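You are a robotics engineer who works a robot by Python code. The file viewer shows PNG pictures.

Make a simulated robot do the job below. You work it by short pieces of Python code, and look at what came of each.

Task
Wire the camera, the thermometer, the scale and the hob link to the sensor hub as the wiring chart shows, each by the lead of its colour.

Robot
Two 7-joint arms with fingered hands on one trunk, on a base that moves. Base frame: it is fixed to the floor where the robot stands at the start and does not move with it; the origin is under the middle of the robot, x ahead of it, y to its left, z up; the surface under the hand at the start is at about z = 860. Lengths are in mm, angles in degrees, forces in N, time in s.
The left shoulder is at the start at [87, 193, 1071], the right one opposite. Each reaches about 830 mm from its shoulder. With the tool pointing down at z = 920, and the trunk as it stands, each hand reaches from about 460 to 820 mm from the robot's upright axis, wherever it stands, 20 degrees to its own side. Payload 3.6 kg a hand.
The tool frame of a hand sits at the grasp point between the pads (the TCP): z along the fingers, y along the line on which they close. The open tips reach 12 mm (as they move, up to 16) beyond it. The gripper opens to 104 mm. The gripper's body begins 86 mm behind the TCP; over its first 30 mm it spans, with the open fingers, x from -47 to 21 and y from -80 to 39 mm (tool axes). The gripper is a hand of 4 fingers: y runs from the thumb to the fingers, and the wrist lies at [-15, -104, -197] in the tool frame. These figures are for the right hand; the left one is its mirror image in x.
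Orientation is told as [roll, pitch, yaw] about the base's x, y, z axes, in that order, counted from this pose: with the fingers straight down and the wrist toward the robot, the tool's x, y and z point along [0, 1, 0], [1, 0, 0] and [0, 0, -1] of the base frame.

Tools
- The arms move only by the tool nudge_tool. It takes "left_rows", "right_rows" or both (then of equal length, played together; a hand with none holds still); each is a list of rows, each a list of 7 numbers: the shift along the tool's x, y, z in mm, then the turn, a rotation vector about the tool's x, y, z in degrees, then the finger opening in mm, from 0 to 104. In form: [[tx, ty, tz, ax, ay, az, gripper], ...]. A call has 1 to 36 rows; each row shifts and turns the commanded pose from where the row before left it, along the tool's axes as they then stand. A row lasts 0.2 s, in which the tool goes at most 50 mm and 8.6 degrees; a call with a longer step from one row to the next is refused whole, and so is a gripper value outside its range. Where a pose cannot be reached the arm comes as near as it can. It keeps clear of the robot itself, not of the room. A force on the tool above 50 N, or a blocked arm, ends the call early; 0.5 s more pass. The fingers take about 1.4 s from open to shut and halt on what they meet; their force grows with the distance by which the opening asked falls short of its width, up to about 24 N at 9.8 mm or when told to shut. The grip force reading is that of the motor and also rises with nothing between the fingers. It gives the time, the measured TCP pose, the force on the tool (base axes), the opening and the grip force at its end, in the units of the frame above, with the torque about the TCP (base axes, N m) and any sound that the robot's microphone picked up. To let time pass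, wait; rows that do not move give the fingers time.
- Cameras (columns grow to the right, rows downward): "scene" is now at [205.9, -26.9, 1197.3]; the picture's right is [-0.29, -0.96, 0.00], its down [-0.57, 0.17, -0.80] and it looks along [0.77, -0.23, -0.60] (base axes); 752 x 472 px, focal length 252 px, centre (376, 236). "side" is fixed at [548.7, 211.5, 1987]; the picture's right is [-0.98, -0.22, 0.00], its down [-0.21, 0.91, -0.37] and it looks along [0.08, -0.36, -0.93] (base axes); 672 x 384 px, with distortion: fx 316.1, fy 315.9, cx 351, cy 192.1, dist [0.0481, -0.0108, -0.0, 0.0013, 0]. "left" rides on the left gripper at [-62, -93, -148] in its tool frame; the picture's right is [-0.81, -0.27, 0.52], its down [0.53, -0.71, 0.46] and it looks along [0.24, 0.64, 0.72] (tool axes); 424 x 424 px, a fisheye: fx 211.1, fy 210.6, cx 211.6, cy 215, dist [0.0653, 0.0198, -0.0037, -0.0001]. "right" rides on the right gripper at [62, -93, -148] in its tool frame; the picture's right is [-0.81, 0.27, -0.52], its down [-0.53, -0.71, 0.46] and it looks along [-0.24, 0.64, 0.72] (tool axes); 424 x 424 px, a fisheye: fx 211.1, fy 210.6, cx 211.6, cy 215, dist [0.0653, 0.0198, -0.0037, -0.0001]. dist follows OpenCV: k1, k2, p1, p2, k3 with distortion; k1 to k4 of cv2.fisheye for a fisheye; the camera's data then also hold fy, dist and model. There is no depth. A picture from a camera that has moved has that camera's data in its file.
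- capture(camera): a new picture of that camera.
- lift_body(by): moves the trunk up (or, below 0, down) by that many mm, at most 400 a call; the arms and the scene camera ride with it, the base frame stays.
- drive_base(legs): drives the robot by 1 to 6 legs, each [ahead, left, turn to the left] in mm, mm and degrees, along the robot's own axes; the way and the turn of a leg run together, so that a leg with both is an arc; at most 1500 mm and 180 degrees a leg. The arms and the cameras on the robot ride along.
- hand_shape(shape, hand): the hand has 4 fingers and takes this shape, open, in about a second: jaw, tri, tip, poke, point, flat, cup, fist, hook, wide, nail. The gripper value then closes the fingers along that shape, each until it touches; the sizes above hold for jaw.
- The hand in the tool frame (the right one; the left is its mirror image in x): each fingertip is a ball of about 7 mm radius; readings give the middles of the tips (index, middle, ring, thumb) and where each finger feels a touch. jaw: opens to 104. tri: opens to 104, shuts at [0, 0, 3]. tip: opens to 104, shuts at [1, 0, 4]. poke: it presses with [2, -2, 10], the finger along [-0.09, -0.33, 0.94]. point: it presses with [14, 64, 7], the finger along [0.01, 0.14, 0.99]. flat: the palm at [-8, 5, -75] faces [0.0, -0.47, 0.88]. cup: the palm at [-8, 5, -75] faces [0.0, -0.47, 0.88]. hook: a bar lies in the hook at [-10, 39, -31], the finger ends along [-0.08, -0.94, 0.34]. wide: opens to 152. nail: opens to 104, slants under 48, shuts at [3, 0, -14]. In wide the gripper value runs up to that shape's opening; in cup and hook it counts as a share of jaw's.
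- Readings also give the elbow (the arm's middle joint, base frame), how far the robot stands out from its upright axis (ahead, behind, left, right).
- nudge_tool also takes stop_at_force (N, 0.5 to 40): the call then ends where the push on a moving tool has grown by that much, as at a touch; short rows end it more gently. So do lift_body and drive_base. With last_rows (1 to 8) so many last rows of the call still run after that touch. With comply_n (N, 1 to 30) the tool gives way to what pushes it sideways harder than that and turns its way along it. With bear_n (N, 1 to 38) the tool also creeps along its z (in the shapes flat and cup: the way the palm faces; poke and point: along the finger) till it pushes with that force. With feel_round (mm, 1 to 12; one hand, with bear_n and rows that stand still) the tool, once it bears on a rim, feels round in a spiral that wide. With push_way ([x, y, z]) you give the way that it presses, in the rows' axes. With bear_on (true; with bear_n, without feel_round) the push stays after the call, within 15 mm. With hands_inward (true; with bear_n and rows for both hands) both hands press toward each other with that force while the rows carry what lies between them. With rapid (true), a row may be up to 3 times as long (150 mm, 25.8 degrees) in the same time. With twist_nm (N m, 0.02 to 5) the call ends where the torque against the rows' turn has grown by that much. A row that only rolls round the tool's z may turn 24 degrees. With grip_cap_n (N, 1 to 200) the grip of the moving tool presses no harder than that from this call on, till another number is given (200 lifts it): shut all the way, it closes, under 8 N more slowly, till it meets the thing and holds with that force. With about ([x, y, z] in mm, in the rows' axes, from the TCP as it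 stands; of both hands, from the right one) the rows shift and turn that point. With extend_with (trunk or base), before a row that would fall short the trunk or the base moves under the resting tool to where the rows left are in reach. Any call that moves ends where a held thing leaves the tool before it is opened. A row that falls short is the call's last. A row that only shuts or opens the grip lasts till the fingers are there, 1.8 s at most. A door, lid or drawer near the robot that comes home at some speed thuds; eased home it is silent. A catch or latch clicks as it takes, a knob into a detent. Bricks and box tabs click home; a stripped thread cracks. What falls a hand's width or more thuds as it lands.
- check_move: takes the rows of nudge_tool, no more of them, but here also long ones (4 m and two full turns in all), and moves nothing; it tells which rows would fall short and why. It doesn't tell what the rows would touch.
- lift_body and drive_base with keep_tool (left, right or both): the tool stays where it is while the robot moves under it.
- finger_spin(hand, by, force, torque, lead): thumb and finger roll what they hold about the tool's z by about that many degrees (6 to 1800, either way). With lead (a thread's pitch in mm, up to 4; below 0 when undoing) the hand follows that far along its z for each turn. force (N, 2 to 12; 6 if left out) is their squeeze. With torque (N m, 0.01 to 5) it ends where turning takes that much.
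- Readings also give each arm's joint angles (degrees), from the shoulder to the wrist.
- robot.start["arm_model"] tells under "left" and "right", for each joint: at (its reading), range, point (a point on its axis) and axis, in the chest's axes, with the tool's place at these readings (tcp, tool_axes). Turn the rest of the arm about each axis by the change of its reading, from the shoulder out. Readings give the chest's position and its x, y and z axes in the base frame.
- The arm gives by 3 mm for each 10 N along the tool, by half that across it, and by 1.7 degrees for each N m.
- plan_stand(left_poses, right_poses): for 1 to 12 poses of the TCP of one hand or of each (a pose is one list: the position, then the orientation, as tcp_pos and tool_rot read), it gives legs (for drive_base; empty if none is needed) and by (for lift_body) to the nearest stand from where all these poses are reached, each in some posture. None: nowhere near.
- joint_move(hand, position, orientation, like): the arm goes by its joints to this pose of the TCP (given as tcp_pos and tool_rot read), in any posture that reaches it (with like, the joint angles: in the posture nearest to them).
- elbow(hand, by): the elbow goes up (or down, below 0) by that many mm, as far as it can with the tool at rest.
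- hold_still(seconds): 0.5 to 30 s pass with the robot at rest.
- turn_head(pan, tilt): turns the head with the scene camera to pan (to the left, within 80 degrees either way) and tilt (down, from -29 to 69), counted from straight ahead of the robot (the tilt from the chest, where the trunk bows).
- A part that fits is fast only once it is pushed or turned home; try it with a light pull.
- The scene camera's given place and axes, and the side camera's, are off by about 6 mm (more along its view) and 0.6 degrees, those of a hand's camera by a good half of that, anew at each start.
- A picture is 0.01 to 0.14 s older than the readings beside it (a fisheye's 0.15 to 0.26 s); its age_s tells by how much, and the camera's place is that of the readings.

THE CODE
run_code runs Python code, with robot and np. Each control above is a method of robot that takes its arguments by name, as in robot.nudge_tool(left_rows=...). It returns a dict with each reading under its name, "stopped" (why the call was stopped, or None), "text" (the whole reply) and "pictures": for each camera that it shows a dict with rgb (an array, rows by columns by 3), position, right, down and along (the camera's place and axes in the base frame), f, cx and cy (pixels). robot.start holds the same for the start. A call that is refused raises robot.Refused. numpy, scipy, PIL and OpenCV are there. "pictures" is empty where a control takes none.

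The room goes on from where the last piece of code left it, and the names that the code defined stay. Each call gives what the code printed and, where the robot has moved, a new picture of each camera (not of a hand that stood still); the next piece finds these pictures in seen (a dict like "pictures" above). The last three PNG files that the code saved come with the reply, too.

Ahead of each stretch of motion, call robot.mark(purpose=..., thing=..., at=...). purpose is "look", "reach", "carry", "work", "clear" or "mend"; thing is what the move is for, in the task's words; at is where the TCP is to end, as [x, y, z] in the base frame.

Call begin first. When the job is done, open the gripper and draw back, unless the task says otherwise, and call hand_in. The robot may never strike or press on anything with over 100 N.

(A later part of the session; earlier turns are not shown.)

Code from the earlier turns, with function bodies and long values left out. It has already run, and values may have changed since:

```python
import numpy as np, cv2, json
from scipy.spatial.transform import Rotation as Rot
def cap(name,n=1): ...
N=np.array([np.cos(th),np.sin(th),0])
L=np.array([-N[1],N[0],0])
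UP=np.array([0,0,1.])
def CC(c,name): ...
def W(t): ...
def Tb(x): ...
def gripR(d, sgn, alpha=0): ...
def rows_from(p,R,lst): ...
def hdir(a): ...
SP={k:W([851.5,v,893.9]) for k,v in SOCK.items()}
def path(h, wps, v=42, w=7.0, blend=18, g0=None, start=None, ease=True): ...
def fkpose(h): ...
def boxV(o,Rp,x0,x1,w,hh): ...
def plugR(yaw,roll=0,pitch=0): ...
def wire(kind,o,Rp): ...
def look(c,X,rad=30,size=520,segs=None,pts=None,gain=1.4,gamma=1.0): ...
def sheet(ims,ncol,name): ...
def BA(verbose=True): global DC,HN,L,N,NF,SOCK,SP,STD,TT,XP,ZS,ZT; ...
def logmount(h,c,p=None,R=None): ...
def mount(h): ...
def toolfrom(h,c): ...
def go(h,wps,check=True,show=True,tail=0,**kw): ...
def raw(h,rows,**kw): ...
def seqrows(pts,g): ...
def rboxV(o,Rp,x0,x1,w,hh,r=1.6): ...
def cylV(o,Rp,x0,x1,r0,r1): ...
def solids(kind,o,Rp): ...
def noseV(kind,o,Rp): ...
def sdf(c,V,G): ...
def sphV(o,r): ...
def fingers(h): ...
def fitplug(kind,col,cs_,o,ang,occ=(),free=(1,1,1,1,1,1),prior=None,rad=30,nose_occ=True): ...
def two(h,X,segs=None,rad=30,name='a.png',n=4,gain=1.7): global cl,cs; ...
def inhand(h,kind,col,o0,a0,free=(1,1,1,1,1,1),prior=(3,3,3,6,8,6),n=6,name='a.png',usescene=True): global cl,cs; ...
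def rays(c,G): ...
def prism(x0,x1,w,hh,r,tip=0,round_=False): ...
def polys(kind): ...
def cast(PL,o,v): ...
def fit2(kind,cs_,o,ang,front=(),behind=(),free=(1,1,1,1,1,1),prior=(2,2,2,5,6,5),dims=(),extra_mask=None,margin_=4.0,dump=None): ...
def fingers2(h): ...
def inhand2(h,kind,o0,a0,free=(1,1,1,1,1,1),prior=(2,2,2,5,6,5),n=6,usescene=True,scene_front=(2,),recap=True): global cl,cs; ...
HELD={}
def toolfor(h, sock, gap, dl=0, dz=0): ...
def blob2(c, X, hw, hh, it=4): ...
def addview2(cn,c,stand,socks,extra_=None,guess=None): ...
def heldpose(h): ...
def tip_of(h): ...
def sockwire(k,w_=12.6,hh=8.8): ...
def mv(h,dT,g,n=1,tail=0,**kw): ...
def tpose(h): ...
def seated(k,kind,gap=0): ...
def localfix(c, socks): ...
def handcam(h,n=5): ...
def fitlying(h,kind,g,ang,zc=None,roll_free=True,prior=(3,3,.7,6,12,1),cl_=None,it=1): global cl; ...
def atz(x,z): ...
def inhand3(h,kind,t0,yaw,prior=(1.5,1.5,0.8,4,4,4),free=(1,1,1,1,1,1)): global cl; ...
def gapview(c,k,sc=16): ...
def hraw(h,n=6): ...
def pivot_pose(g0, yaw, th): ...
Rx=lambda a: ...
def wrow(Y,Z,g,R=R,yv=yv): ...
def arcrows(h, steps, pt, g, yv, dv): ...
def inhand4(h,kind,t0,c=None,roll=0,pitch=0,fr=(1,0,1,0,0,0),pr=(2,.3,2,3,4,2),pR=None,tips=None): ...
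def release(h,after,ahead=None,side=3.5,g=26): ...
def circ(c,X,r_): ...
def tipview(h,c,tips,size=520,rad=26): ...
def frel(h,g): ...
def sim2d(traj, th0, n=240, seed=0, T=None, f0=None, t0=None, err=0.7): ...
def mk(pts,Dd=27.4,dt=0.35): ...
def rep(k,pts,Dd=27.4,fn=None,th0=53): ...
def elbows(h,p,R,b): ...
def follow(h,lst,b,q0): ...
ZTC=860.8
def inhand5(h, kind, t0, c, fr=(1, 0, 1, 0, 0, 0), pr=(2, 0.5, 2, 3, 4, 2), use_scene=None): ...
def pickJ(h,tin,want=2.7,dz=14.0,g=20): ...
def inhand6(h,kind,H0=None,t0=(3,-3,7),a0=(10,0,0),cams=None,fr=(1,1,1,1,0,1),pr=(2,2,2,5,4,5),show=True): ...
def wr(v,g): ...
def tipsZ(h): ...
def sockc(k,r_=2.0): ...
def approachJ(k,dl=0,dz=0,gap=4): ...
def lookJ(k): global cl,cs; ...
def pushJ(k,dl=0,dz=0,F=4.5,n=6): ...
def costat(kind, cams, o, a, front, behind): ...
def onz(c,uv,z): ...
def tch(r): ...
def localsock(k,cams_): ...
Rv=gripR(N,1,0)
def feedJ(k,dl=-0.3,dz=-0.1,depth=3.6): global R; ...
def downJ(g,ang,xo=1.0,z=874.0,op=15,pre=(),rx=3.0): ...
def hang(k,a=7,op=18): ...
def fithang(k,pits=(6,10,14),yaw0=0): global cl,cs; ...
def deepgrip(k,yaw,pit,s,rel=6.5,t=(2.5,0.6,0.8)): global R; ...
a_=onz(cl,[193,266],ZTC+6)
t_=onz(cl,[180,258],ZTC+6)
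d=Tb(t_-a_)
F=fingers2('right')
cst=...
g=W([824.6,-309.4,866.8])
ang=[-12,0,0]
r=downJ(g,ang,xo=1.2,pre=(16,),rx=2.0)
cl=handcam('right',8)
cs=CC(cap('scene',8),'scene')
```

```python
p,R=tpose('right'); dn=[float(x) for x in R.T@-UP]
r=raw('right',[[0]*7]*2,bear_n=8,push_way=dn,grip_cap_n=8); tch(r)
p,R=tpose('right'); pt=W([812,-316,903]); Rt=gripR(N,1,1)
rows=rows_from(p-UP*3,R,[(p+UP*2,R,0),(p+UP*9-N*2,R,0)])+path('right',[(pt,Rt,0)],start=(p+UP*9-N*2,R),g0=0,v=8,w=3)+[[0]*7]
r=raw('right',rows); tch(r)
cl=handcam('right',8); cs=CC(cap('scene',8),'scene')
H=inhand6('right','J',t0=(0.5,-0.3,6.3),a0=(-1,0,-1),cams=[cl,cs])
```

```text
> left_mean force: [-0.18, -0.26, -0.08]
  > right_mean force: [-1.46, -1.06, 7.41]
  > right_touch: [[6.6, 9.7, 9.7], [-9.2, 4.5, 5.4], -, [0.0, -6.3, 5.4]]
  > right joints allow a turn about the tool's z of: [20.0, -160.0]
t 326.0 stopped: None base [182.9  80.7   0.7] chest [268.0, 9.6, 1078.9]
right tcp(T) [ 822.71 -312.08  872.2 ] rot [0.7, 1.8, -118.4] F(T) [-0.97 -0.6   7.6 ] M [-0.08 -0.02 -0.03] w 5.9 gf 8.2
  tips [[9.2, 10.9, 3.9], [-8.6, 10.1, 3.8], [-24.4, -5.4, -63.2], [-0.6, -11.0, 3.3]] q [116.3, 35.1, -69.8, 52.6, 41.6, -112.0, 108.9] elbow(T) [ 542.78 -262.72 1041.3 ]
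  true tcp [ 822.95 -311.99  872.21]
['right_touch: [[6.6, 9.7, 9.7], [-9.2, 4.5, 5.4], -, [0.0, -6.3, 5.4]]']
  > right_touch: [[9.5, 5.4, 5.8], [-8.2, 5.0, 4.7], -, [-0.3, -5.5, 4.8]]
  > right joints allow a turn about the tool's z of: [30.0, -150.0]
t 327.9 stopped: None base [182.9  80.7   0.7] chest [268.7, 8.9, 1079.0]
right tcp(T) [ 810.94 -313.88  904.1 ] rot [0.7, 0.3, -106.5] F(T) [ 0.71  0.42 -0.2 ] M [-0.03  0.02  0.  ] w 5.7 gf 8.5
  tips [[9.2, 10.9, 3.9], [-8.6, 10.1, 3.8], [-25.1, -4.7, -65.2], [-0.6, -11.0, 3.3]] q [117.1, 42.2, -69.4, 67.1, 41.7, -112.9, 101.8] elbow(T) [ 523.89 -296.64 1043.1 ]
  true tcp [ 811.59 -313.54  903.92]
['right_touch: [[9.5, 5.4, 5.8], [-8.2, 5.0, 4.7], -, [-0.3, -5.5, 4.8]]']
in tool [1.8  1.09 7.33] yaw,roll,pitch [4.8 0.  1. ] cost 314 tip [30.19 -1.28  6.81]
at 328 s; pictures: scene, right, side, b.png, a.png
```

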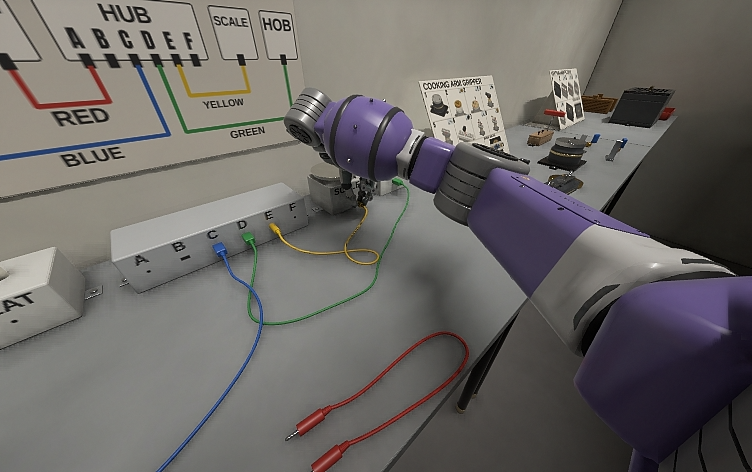

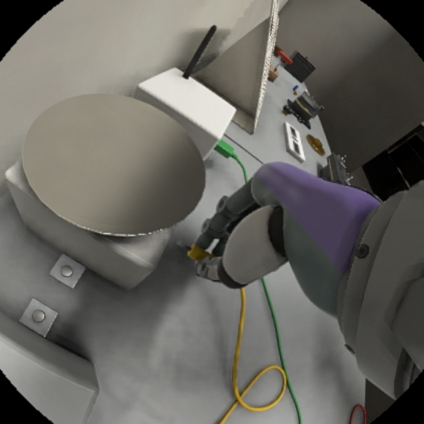

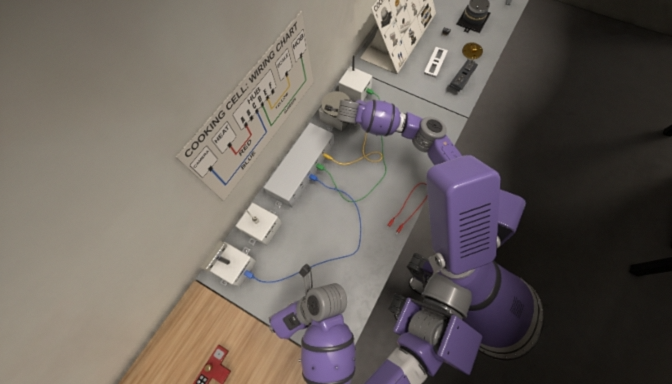

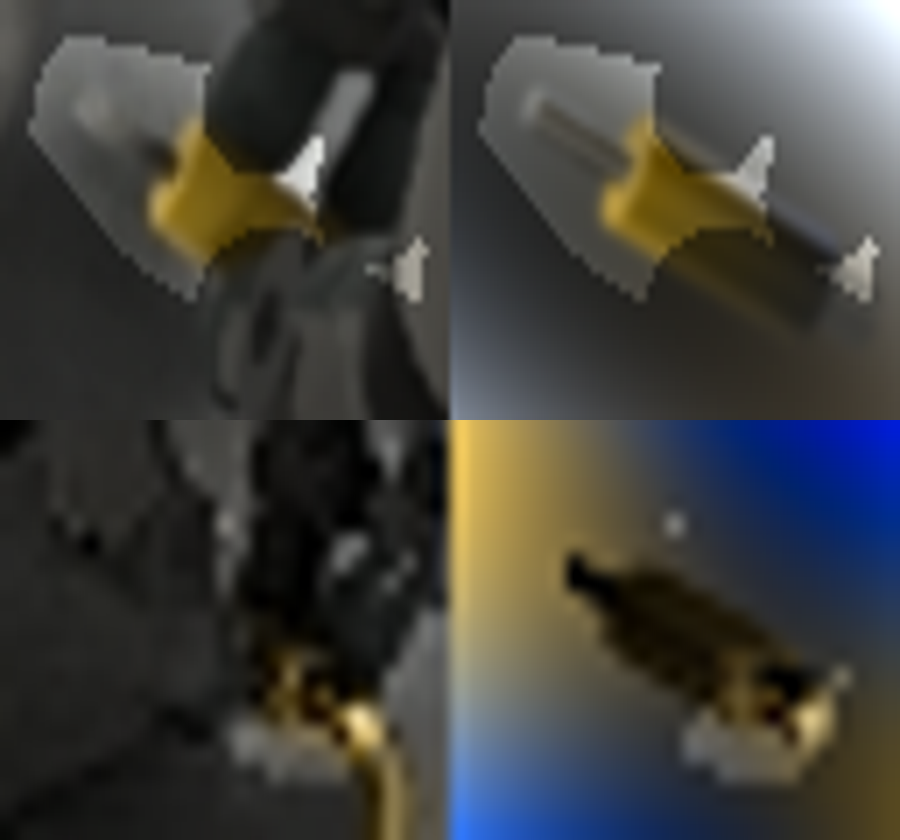

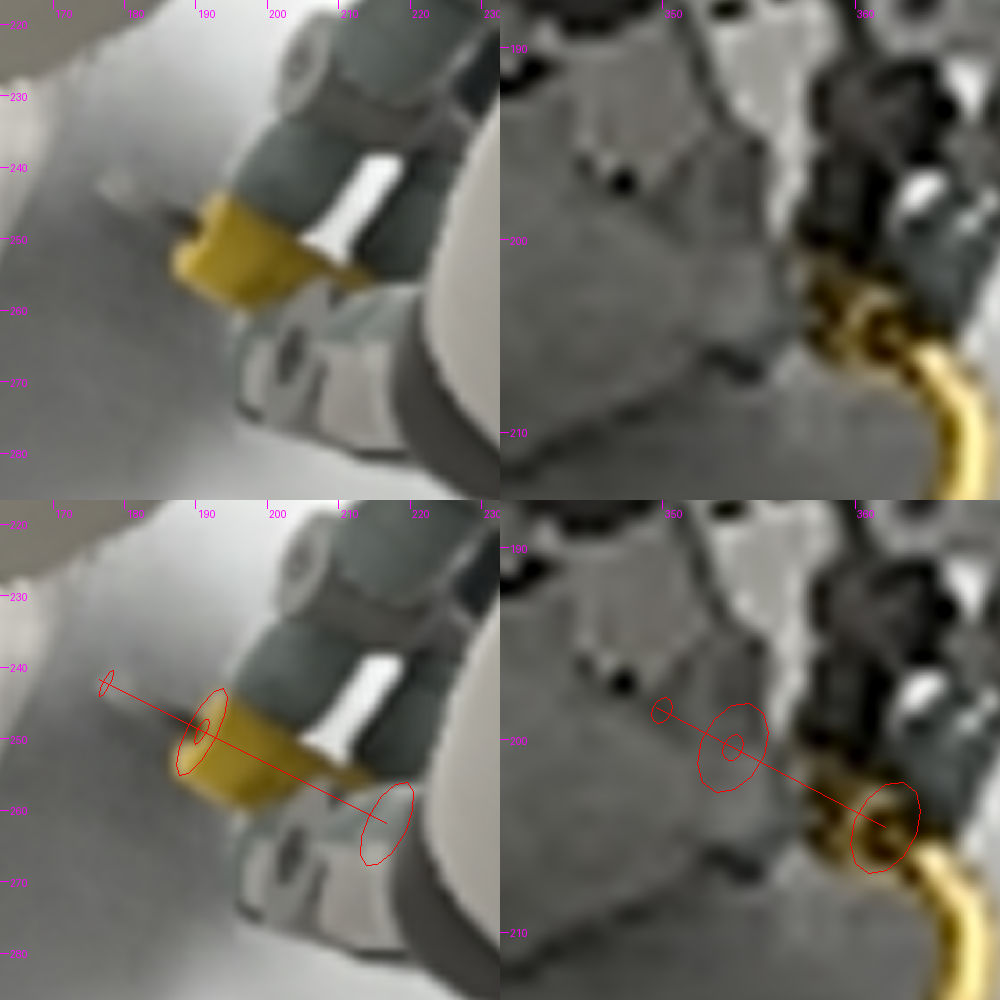

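```python
HELD['right']=(np.array([1.6,0.3,6.7]),Rv.T@plugR(2.8,0,-0.3),'J'); print(HELD['right'][0]+HELD['right'][1][:,0]*28.5)
robot.mark(purpose='work',thing='yellow lead, plug into the scale',at=[float(x) for x in toolfor('right','SCALE',-14.5)[0]])
p2,R2=toolfor('right','SCALE',4.5,dl=0.1,dz=0.1)
r=go('right',[(p2,R2,0)],v=5,tail=0); print('tip',Tb(tip_of('right')-SP['SCALE']))
r=feedJ('SCALE',dl=0.1,dz=0.1,depth=5.6); lookJ('SCALE')
```

```text
[30.07 -1.09  6.85]
  > right_touch: [[9.1, 5.0, 6.1], [-8.5, 4.5, 6.5], -, [0.0, -6.1, 4.3]]
  > right joints allow a turn about the tool's z of: [30.0, -150.0]
t 329.1 stopped: None base [182.9  80.7   0.7] chest [268.8, 8.9, 1079.0]
right tcp(T) [ 819.66 -315.9   900.6 ] rot [0.3, 0.1, -109.1] F(T) [ 0.49 -0.59  0.3 ] M [-0.02  0.01 -0.03] w 5.9 gf 8.0
  tips [[9.2, 10.9, 3.9], [-8.6, 10.1, 3.8], [-25.6, -4.6, -66.7], [-0.6, -11.0, 3.3]] q [117.8, 39.2, -69.7, 61.0, 40.6, -112.4, 101.7] elbow(T) [ 532.66 -281.13 1045.7 ]
  true tcp [ 819.96 -316.12  900.8 ] err [ 0.19 -0.75 -1.67] rot err [ 0.1  -0.    0.11]
tip [-4.31 -0.58 -1.57]
  > left_mean force: [0.29, -0.39, 0.02]
  > right_mean force: [-2.14, 0.84, -0.3]
  > right_touch: [[7.8, 5.4, 4.9], [-9.5, 5.7, 6.6], -, [-0.8, -5.8, 4.7]]
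  > right joints allow a turn about the tool's z of: [20.0, -150.0]
t 330.8 stopped: None base [182.8  80.7   0.7] chest [268.5, 9.0, 1079.0]
right tcp(T) [ 829.23 -315.48  901.8 ] rot [0.3, 0.1, -109.0] F(T) [-3.36 -0.26  0.6 ] M [ 0.01 -0.01 -0.01] w 6.5 gf 8.4
  tips [[8.2, 10.1, 4.4], [-8.5, 11.1, 4.1], [-25.6, -4.6, -66.7], [-1.3, -11.2, 3.9]] q [118.7, 37.1, -70.0, 56.8, 39.8, -111.0, 100.2] elbow(T) [ 537.47 -268.77 1053.4 ]
  true tcp [ 829.32 -315.78  902.52]
['right_touch: [[7.8, 5.4, 4.9], [-9.5, 5.7, 6.6], -, [-0.8, -5.8, 4.7]]']
tip [ 5.07 -0.19  0.17]
tip [ 5.07 -0.19  0.17]
at 331 s; pictures: scene, right, side, a.png
```

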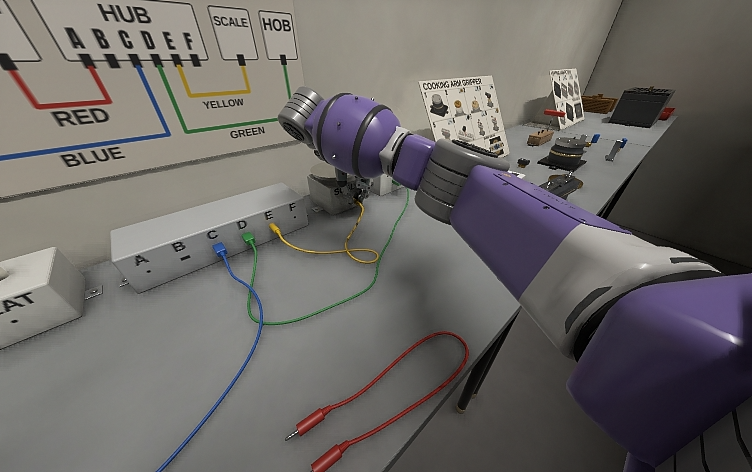

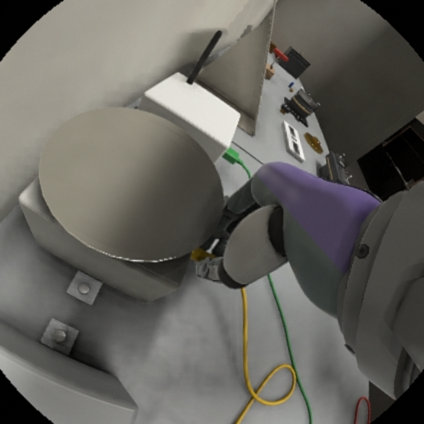

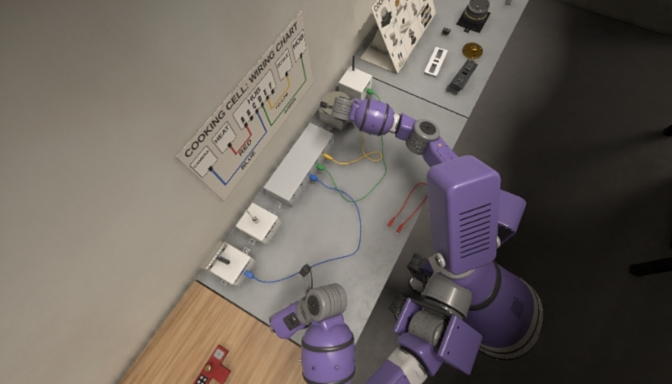

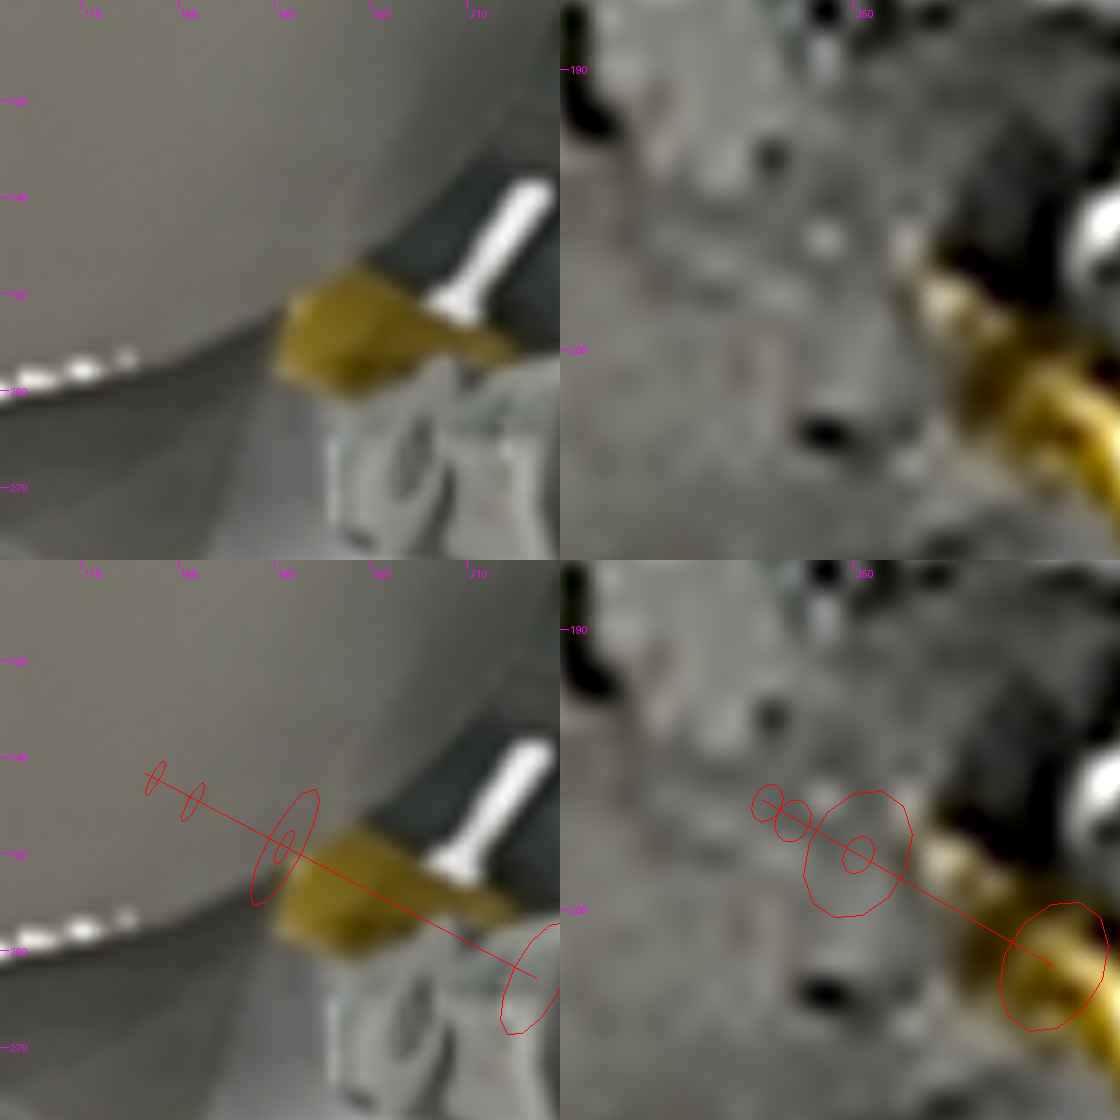

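```python
r=hang('SCALE',a=7,op=17); HG=fithang('SCALE',pits=(5,9,13))
```

```text
> left_mean force: [0.03, -0.02, 0.01]
  > right_mean force: [0.3, 0.24, -0.01]
  > right joints allow a turn about the tool's z of: [30.0, -160.0]
t 332.9 stopped: None base [182.9  80.7   0.7] chest [268.8, 8.9, 1079.0]
right tcp(T) [ 828.57 -315.36  899.7 ] rot [7.4, 0.2, -109.0] F(T) [ 0.4 -0.3  0.1] M [ 0.    0.02 -0.01] w 17.2 gf 0.2
  tips [[7.8, 14.6, 4.0], [-8.9, 14.9, 4.1], [-25.4, -7.3, -56.0], [-1.4, -17.4, 3.3]] q [115.3, 42.2, -67.6, 67.7, 39.2, -109.4, 107.5] elbow(T) [ 520.83 -295.45 1038.6 ]
  true tcp [ 828.84 -315.79  899.13]
[]
5 [-23.63   0.44  -2.07] [1. 0. 5.] 919 cross [-0.    0.84 -0.01] yaw by pivot -1.1 in tool [ 1.17 -0.45  5.73]
9 [-23.66   0.71  -3.75] [-0.1  0.   9. ] 781 cross [ 0.    0.69 -0.  ] yaw by pivot -1.7 in tool [ 0.91 -0.72  7.39]
13 [-23.69  -0.4   -5.47] [ 2.3  0.  13. ] 763 cross [-0.    0.54  0.01] yaw by pivot 1.0 in tool [0.7  0.4  9.09]
at 333 s; pictures: scene, right, side, a.png
```

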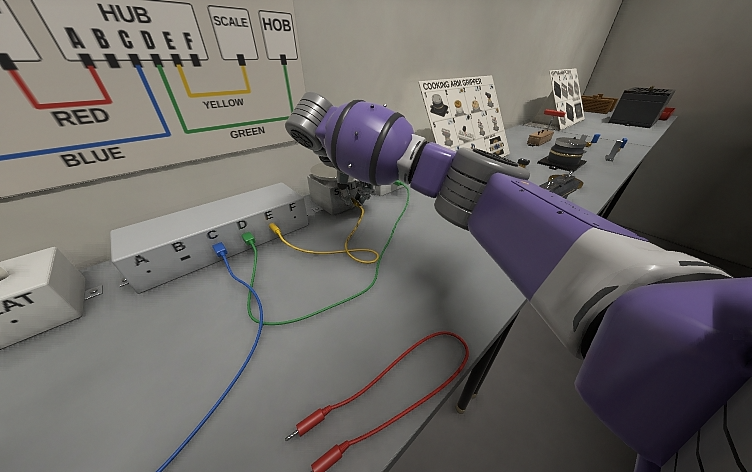

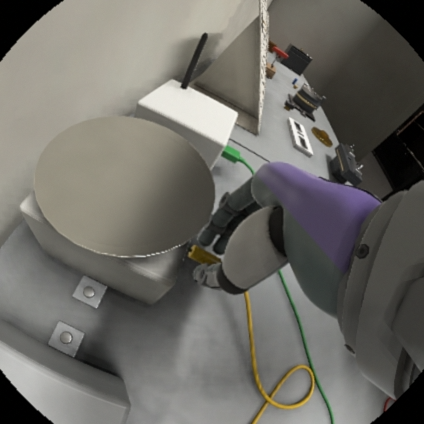

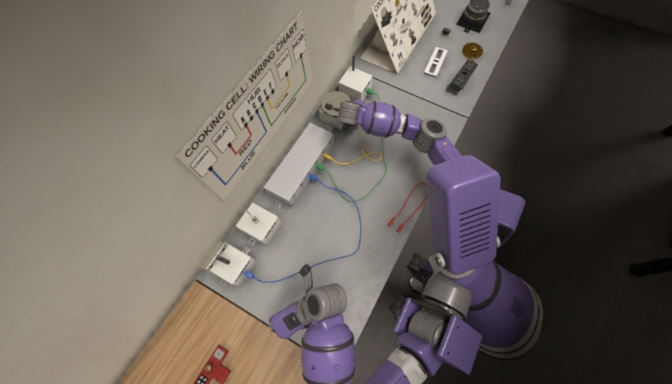

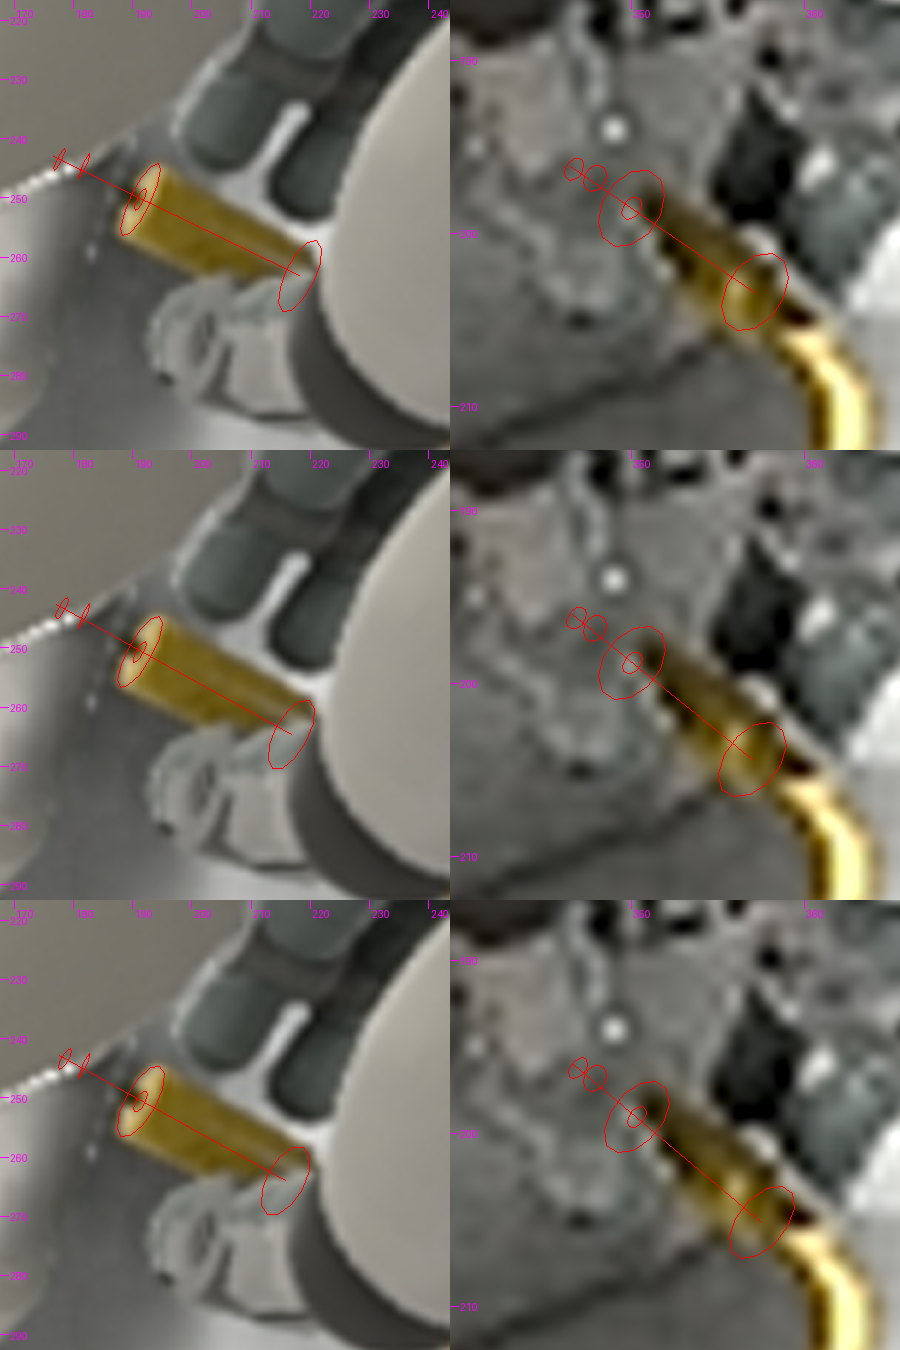

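```python
def padgrip(o,yaw,pit,rel=4,t=(2.4,0.2,3.0)):
    global R
    Rg=gripR(hdir(yaw),1,pit+rel); pg=o-Rg@np.array(t)
    r=go('right',[(pg,Rg,17)],v=3,w=3,tail=2); tch(r)
    p,R=tpose('right'); print('plug in tool',(R.T@(o-p)).round(2)); return pg
oH=SP['SCALE']+W([-23.7,0.7,-3.4])-W([0,0,0])
pg=padgrip(oH,-2,8)
```

```text
> left_mean force: [0.53, 0.5, 0.34]
  > right_mean force: [-0.02, 0.39, -0.07]
  > right joints allow a turn about the tool's z of: [50.0, -170.0]
t 334.2 stopped: None base [182.9  80.7   0.7] chest [268.7, 8.9, 1079.0]
right tcp(T) [ 827.38 -314.15  894.5 ] rot [12.0, -0.1, -108.6] F(T) [-1.24  0.68  0.  ] M [-0.02 -0.03 -0.02] w 17.2 gf 0.1
  tips [[7.8, 14.6, 4.0], [-8.9, 14.9, 4.1], [-25.4, -7.3, -56.0], [-1.4, -17.4, 3.3]] q [112.6, 45.4, -66.5, 74.4, 38.0, -107.7, 112.2] elbow(T) [ 511.04 -308.24 1033.9 ]
  true tcp [ 827.57 -315.1   894.84] err [-0.15 -0.26  0.13] rot err [-0.12  0.01 -0.23]
[]
plug in tool [ 2.51 -0.08  3.16]
at 334 s; pictures: scene, right, side
```

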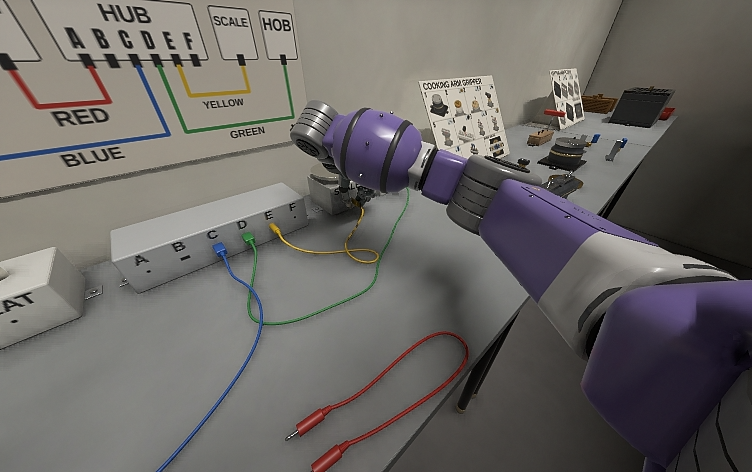

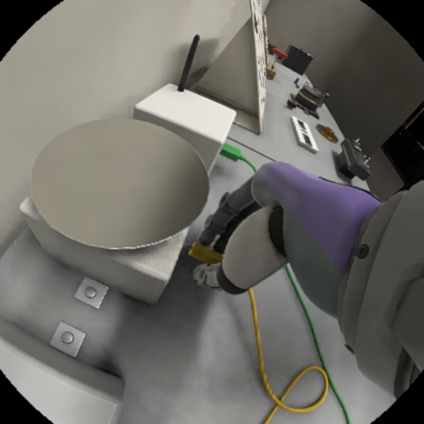

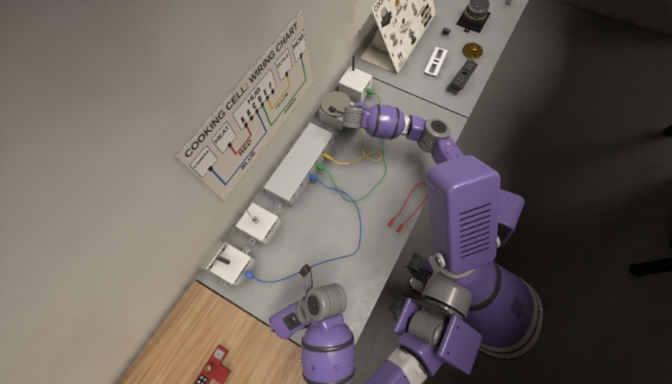

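```python
r=raw('right',[[0,0,0,0,0,0,12],[0,0,0,0,0,0,7],[0]*7,[0]*7],grip_cap_n=9); tch(r)
HG=fithang('SCALE',pits=(4,8,12))
```

```text
> left_mean force: [-0.13, -0.16, -0.02]
  > right_mean force: [0.07, 0.2, 0.11]
  > right_touch: [[7.8, 6.1, 3.0], [-7.9, 6.6, 0.9], -, [0.6, -5.0, 1.9]]
  > right joints allow a turn about the tool's z of: [50.0, -170.0]
t 335.8 stopped: None base [182.9  80.7   0.7] chest [268.8, 8.9, 1079.0]
right tcp(T) [ 827.33 -313.96  894.6 ] rot [12.0, -0.1, -108.6] F(T) [-0.49  0.59 -0.1 ] M [-0.02 -0.05  0.01] w 11.8 gf 8.9
  tips [[8.5, 11.0, 3.0], [-8.6, 12.5, 2.8], [-25.1, -6.4, -63.2], [-0.1, -10.4, 2.2]] q [112.7, 45.3, -66.5, 74.4, 38.1, -107.7, 112.2] elbow(T) [ 511.04 -308.24 1033.9 ]
  true tcp [ 827.53 -314.9   894.88]
['right_touch: [[7.8, 6.1, 3.0], [-7.9, 6.6, 0.9], -, [0.6, -5.0, 1.9]]']
4 [-23.75   0.19  -1.66] [2.4 0.  4. ] 1475 cross [0.   1.17 0.  ] yaw by pivot -0.5 in tool [2.88 0.64 1.5 ]
8 [-23.95  -0.13  -3.37] [0.3 0.  8. ] 1303 cross [0. 0. 0.] yaw by pivot 0.3 in tool [2.35 0.95 3.12]
12 [-24.12  -0.99  -5.1 ] [ 3.8  0.  12. ] 1204 cross [-0.    0.62  0.04] yaw by pivot 2.3 in tool [1.85 1.82 4.79]
at 336 s; pictures: scene, right, side, a.png
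```

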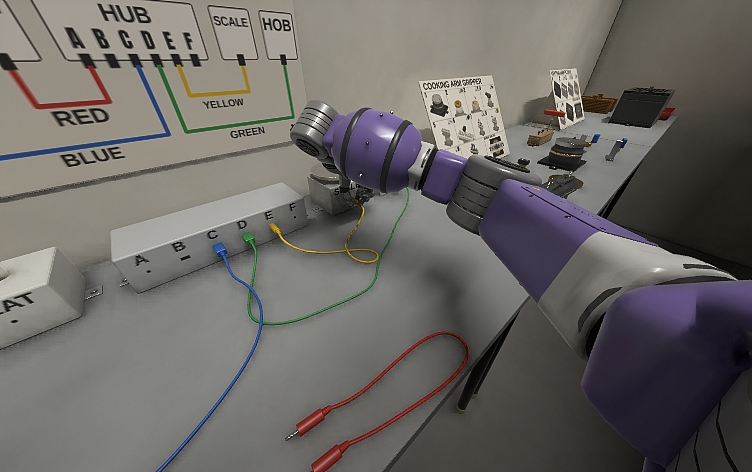

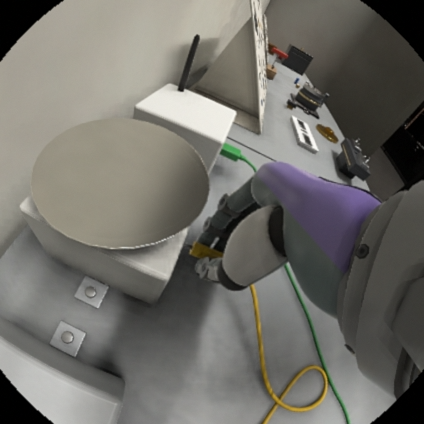

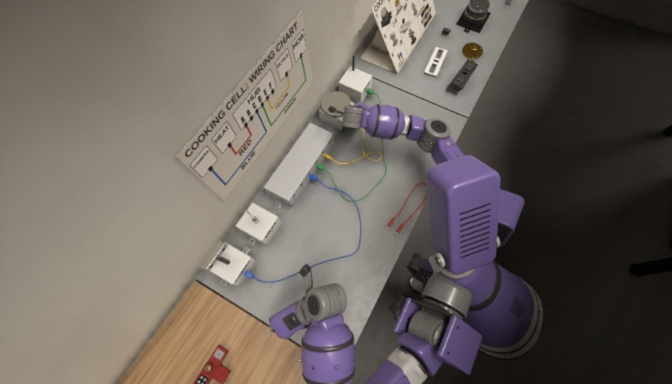

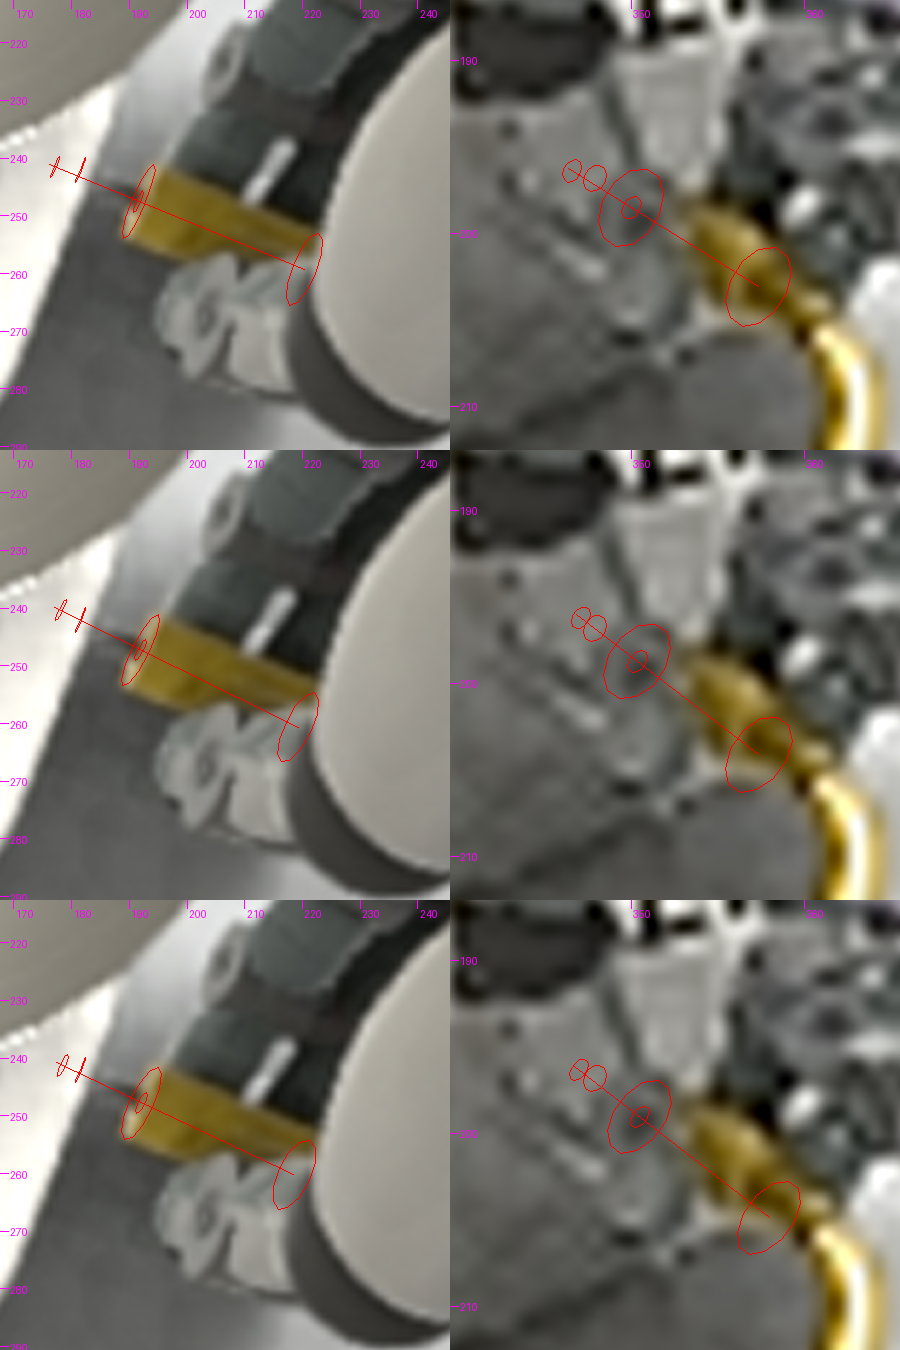

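```python
def level(k,t,dl=0.5,adv=0.3):
    p,R=tpose('right'); t=np.array(t,float); o=p+R@t; d=SP[k]+L*dl-o; s=np.linalg.norm(d); dT=Tb(d/s)
    yaw=np.degrees(np.arctan2(dT[1],dT[0])); pit=np.degrees(np.arcsin(dT[2])); print('s,yaw,pitch',round(s,1),round(yaw,1),round(pit,1))
    HELD['right']=(t,R.T@plugR(yaw,0,pit),'J'); p2,R2=toolfor('right',k,s-28.5-adv,dl=dl)
    r=go('right',[(p2,R2,0)],v=4,w=4,tail=2,grip_cap_n=200); tch(r); return r
r=level('SCALE',(2.7,0.7,1.7)); lookJ('SCALE')
```

```text
s,yaw,pitch 24.0 0.9 4.5
  > left_mean force: [-0.26, 0.07, -0.23]
  > right_mean force: [-1.43, -0.06, -0.46]
  > right_touch: [[9.1, 7.2, 2.0], [-6.5, 7.7, -0.3], -, [0.9, -4.1, 0.0]]
  > right joints allow a turn about the tool's z of: [40.0, -160.0]
t 336.9 stopped: None base [182.9  80.7   0.7] chest [267.1, 8.9, 1079.5]
right tcp(T) [ 828.36 -314.28  896.1 ] rot [7.1, -0.2, -109.3] F(T) [-0.85  0.06 -0.9 ] M [ 0.03  0.01 -0.03] w 10.3 gf 23.9
  tips [[9.0, 10.9, 3.5], [-8.2, 11.1, 2.6], [-25.3, -4.3, -64.6], [-0.3, -7.9, 1.1]] q [115.6, 42.2, -69.2, 67.9, 39.8, -109.5, 108.6] elbow(T) [ 523.26 -295.57 1038.1 ]
  true tcp [ 827.97 -314.14  896.84] err [ 0.11  0.34 -0.17] rot err [0.09 0.27 0.15]
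['right_touch: [[9.1, 7.2, 2.0], [-6.5, 7.7, -0.3], -, [0.9, -4.1, 0.0]]']
tip [ 4.93  0.93 -0.32]
at 337 s; pictures: scene, right, side, a.png
```

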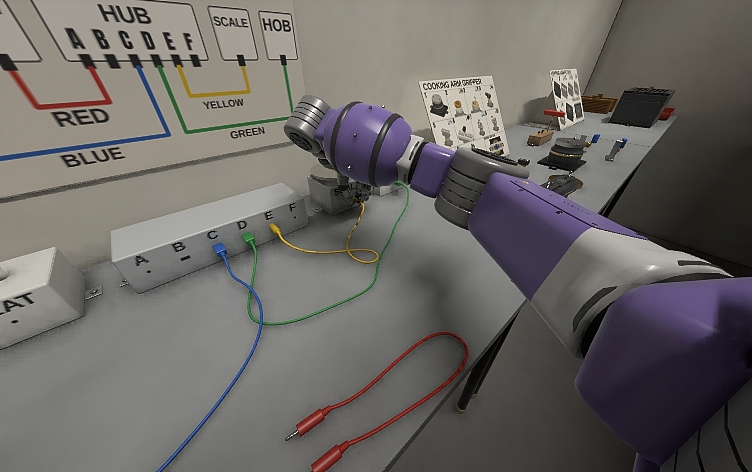

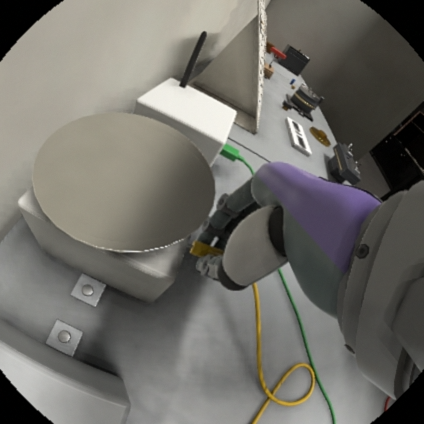

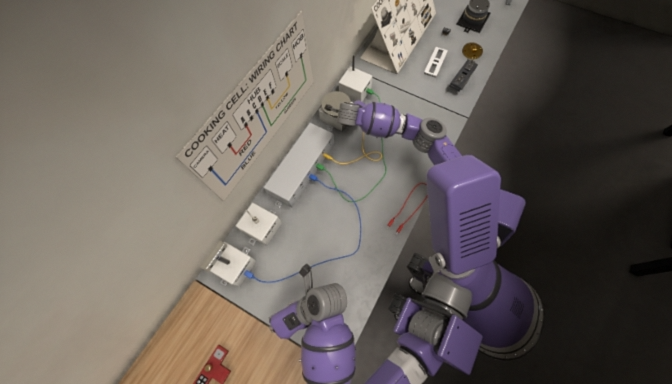

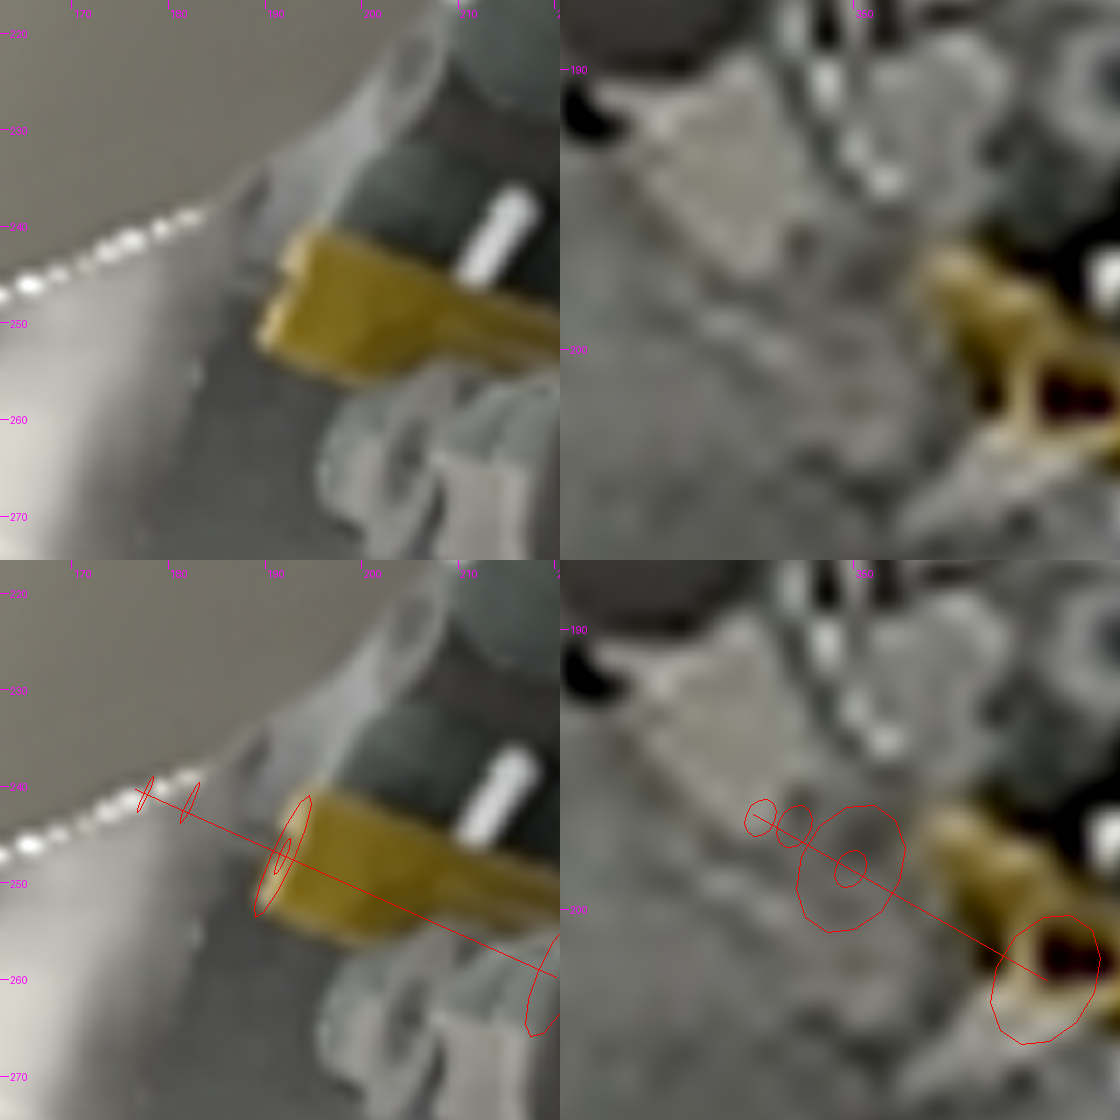

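```python
p,R=tpose('right'); P=SP['SCALE']+N*2; Q=Rot.from_rotvec(-L*np.radians(3)-UP*np.radians(1.5)).as_matrix()
rows=rows_from(p,R,[(P+Q@(p-P),Q@R,0)])
r=raw('right',rows+[wr(L*0.15,0)]*3+[[0]*7]*6,bear_n=14,push_way=[float(x) for x in R.T@N]); tch(r); lookJ('SCALE')
```

```text
> left_mean force: [-0.15, 0.08, -0.09]
  > right_mean force: [-9.18, 2.77, -1.07]
  > right_touch: [[7.4, 7.7, 1.7], [-7.8, 7.3, -0.1], -, [0.3, -4.2, -0.6]]
  > right joints allow a turn about the tool's z of: [30.0, -160.0]
t 339.3 stopped: None base [182.8  80.7   0.7] chest [267.4, 8.8, 1080.0]
right tcp(T) [ 835.28 -314.43  895.3 ] rot [10.1, 0.1, -111.1] F(T) [-11.16   1.09  -2.2 ] M [-0.   -0.03 -0.03] w 9.6 gf 24.1
  tips [[8.6, 11.6, 2.7], [-8.2, 11.1, 2.6], [-25.3, -4.3, -64.6], [-0.9, -8.4, 0.5]] q [114.9, 41.7, -68.4, 67.4, 38.7, -108.0, 111.3] elbow(T) [ 522.38 -293.64 1036.8 ]
  true tcp [ 834.99 -314.72  895.15]
['right_touch: [[7.4, 7.7, 1.7], [-7.8, 7.3, -0.1], -, [0.3, -4.2, -0.6]]']
tip [11.96 -0.59 -0.39]
at 339 s; pictures: scene, right, side, a.png
```

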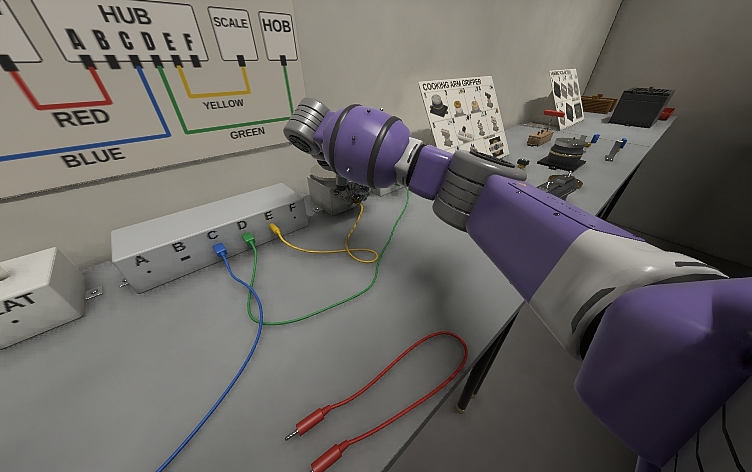

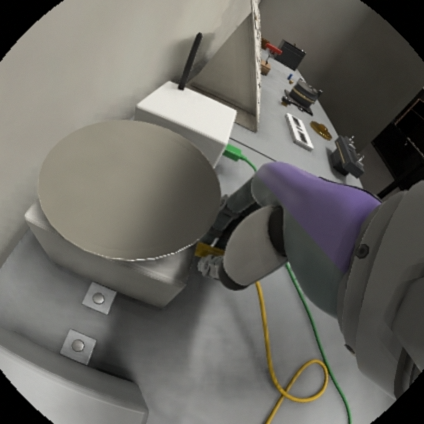

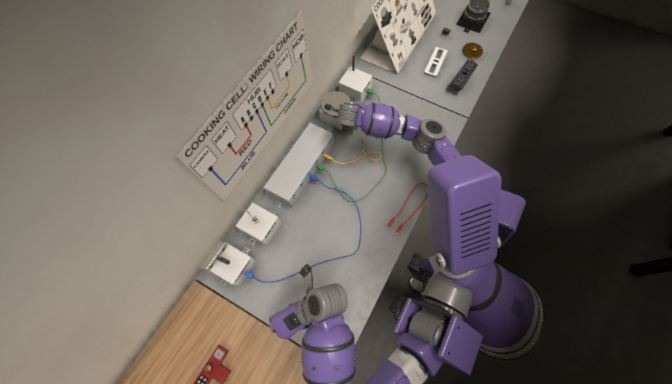

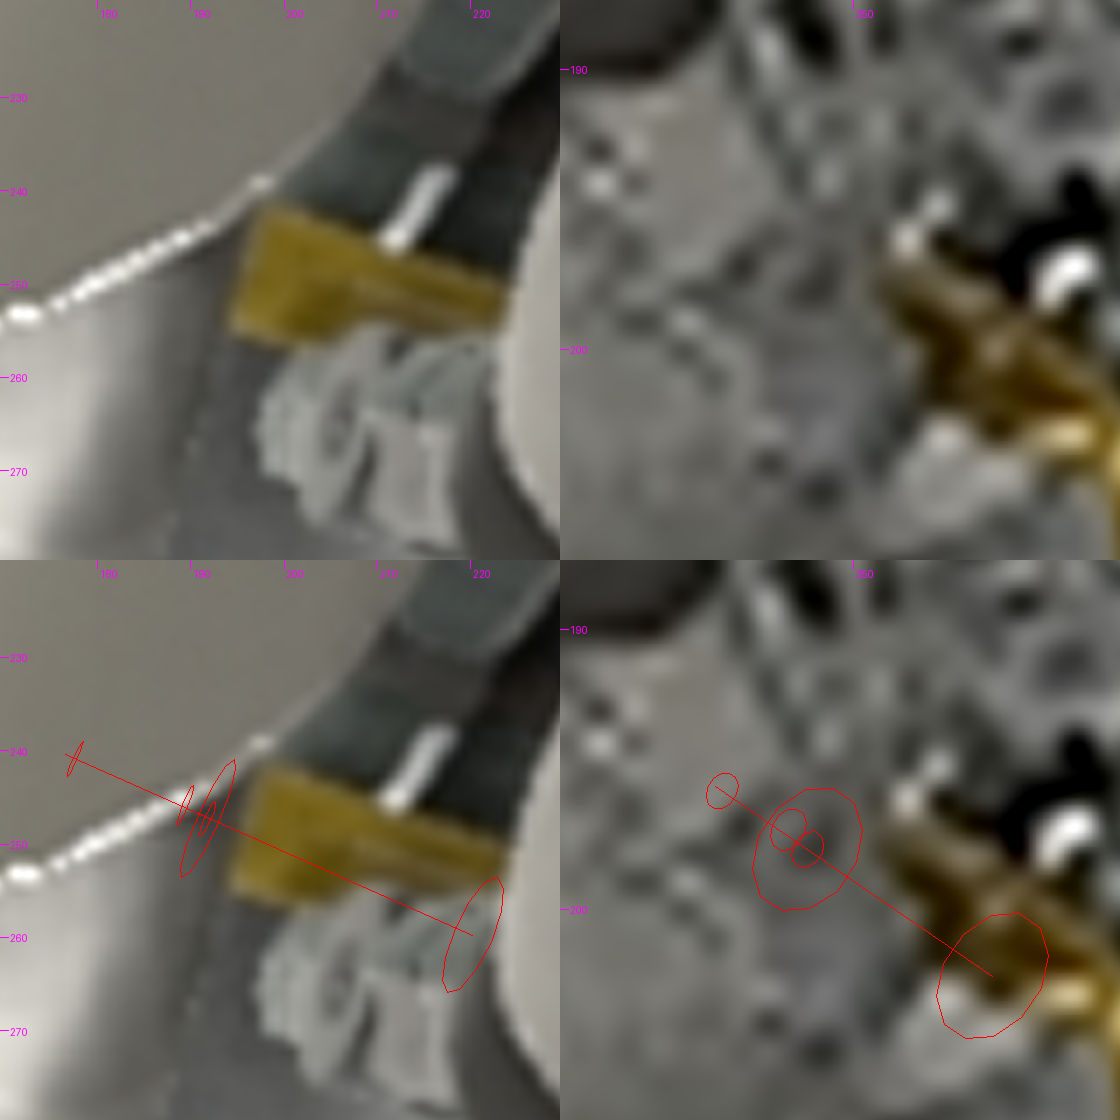

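```python
p,R=tpose('right')
r=raw('right',[wr(L*0.25-UP*0.2,0)]*3+[[0]*7]*5,bear_n=17,push_way=[float(x) for x in R.T@N]); tch(r); lookJ('SCALE')
```

```text
> left_mean force: [0.05, 0.23, 0.01]
  > right_mean force: [-10.64, 4.07, -1.0]
  > right_touch: [[7.3, 6.5, 2.5], [-7.1, 7.3, -0.1], -, [-0.4, -4.2, -0.7]]
  > right joints allow a turn about the tool's z of: [30.0, -160.0]
  > heard: snap
t 341.4 stopped: None base [182.8  80.7   0.7] chest [267.1, 8.8, 1080.0]
right tcp(T) [ 840.25 -312.55  894.6 ] rot [10.0, 0.1, -111.1] F(T) [-13.45   1.77  -2.1 ] M [ 0.02 -0.03  0.02] w 9.7 gf 24.2
  tips [[8.2, 10.0, 2.8], [-7.7, 10.1, 3.0], [-25.3, -4.3, -64.6], [0.8, -7.5, 1.1]] q [115.2, 40.4, -68.5, 65.0, 38.2, -107.2, 110.6] elbow(T) [ 528.57 -289.53 1035.3 ]
  true tcp [ 840.68 -312.93  894.45]
['right_touch: [[7.3, 6.5, 2.5], [-7.1, 7.3, -0.1], -, [-0.4, -4.2, -0.7]]', 'heard: snap']
tip [17.65  1.2  -1.14]
at 341 s; pictures: scene, right, side, a.png
```

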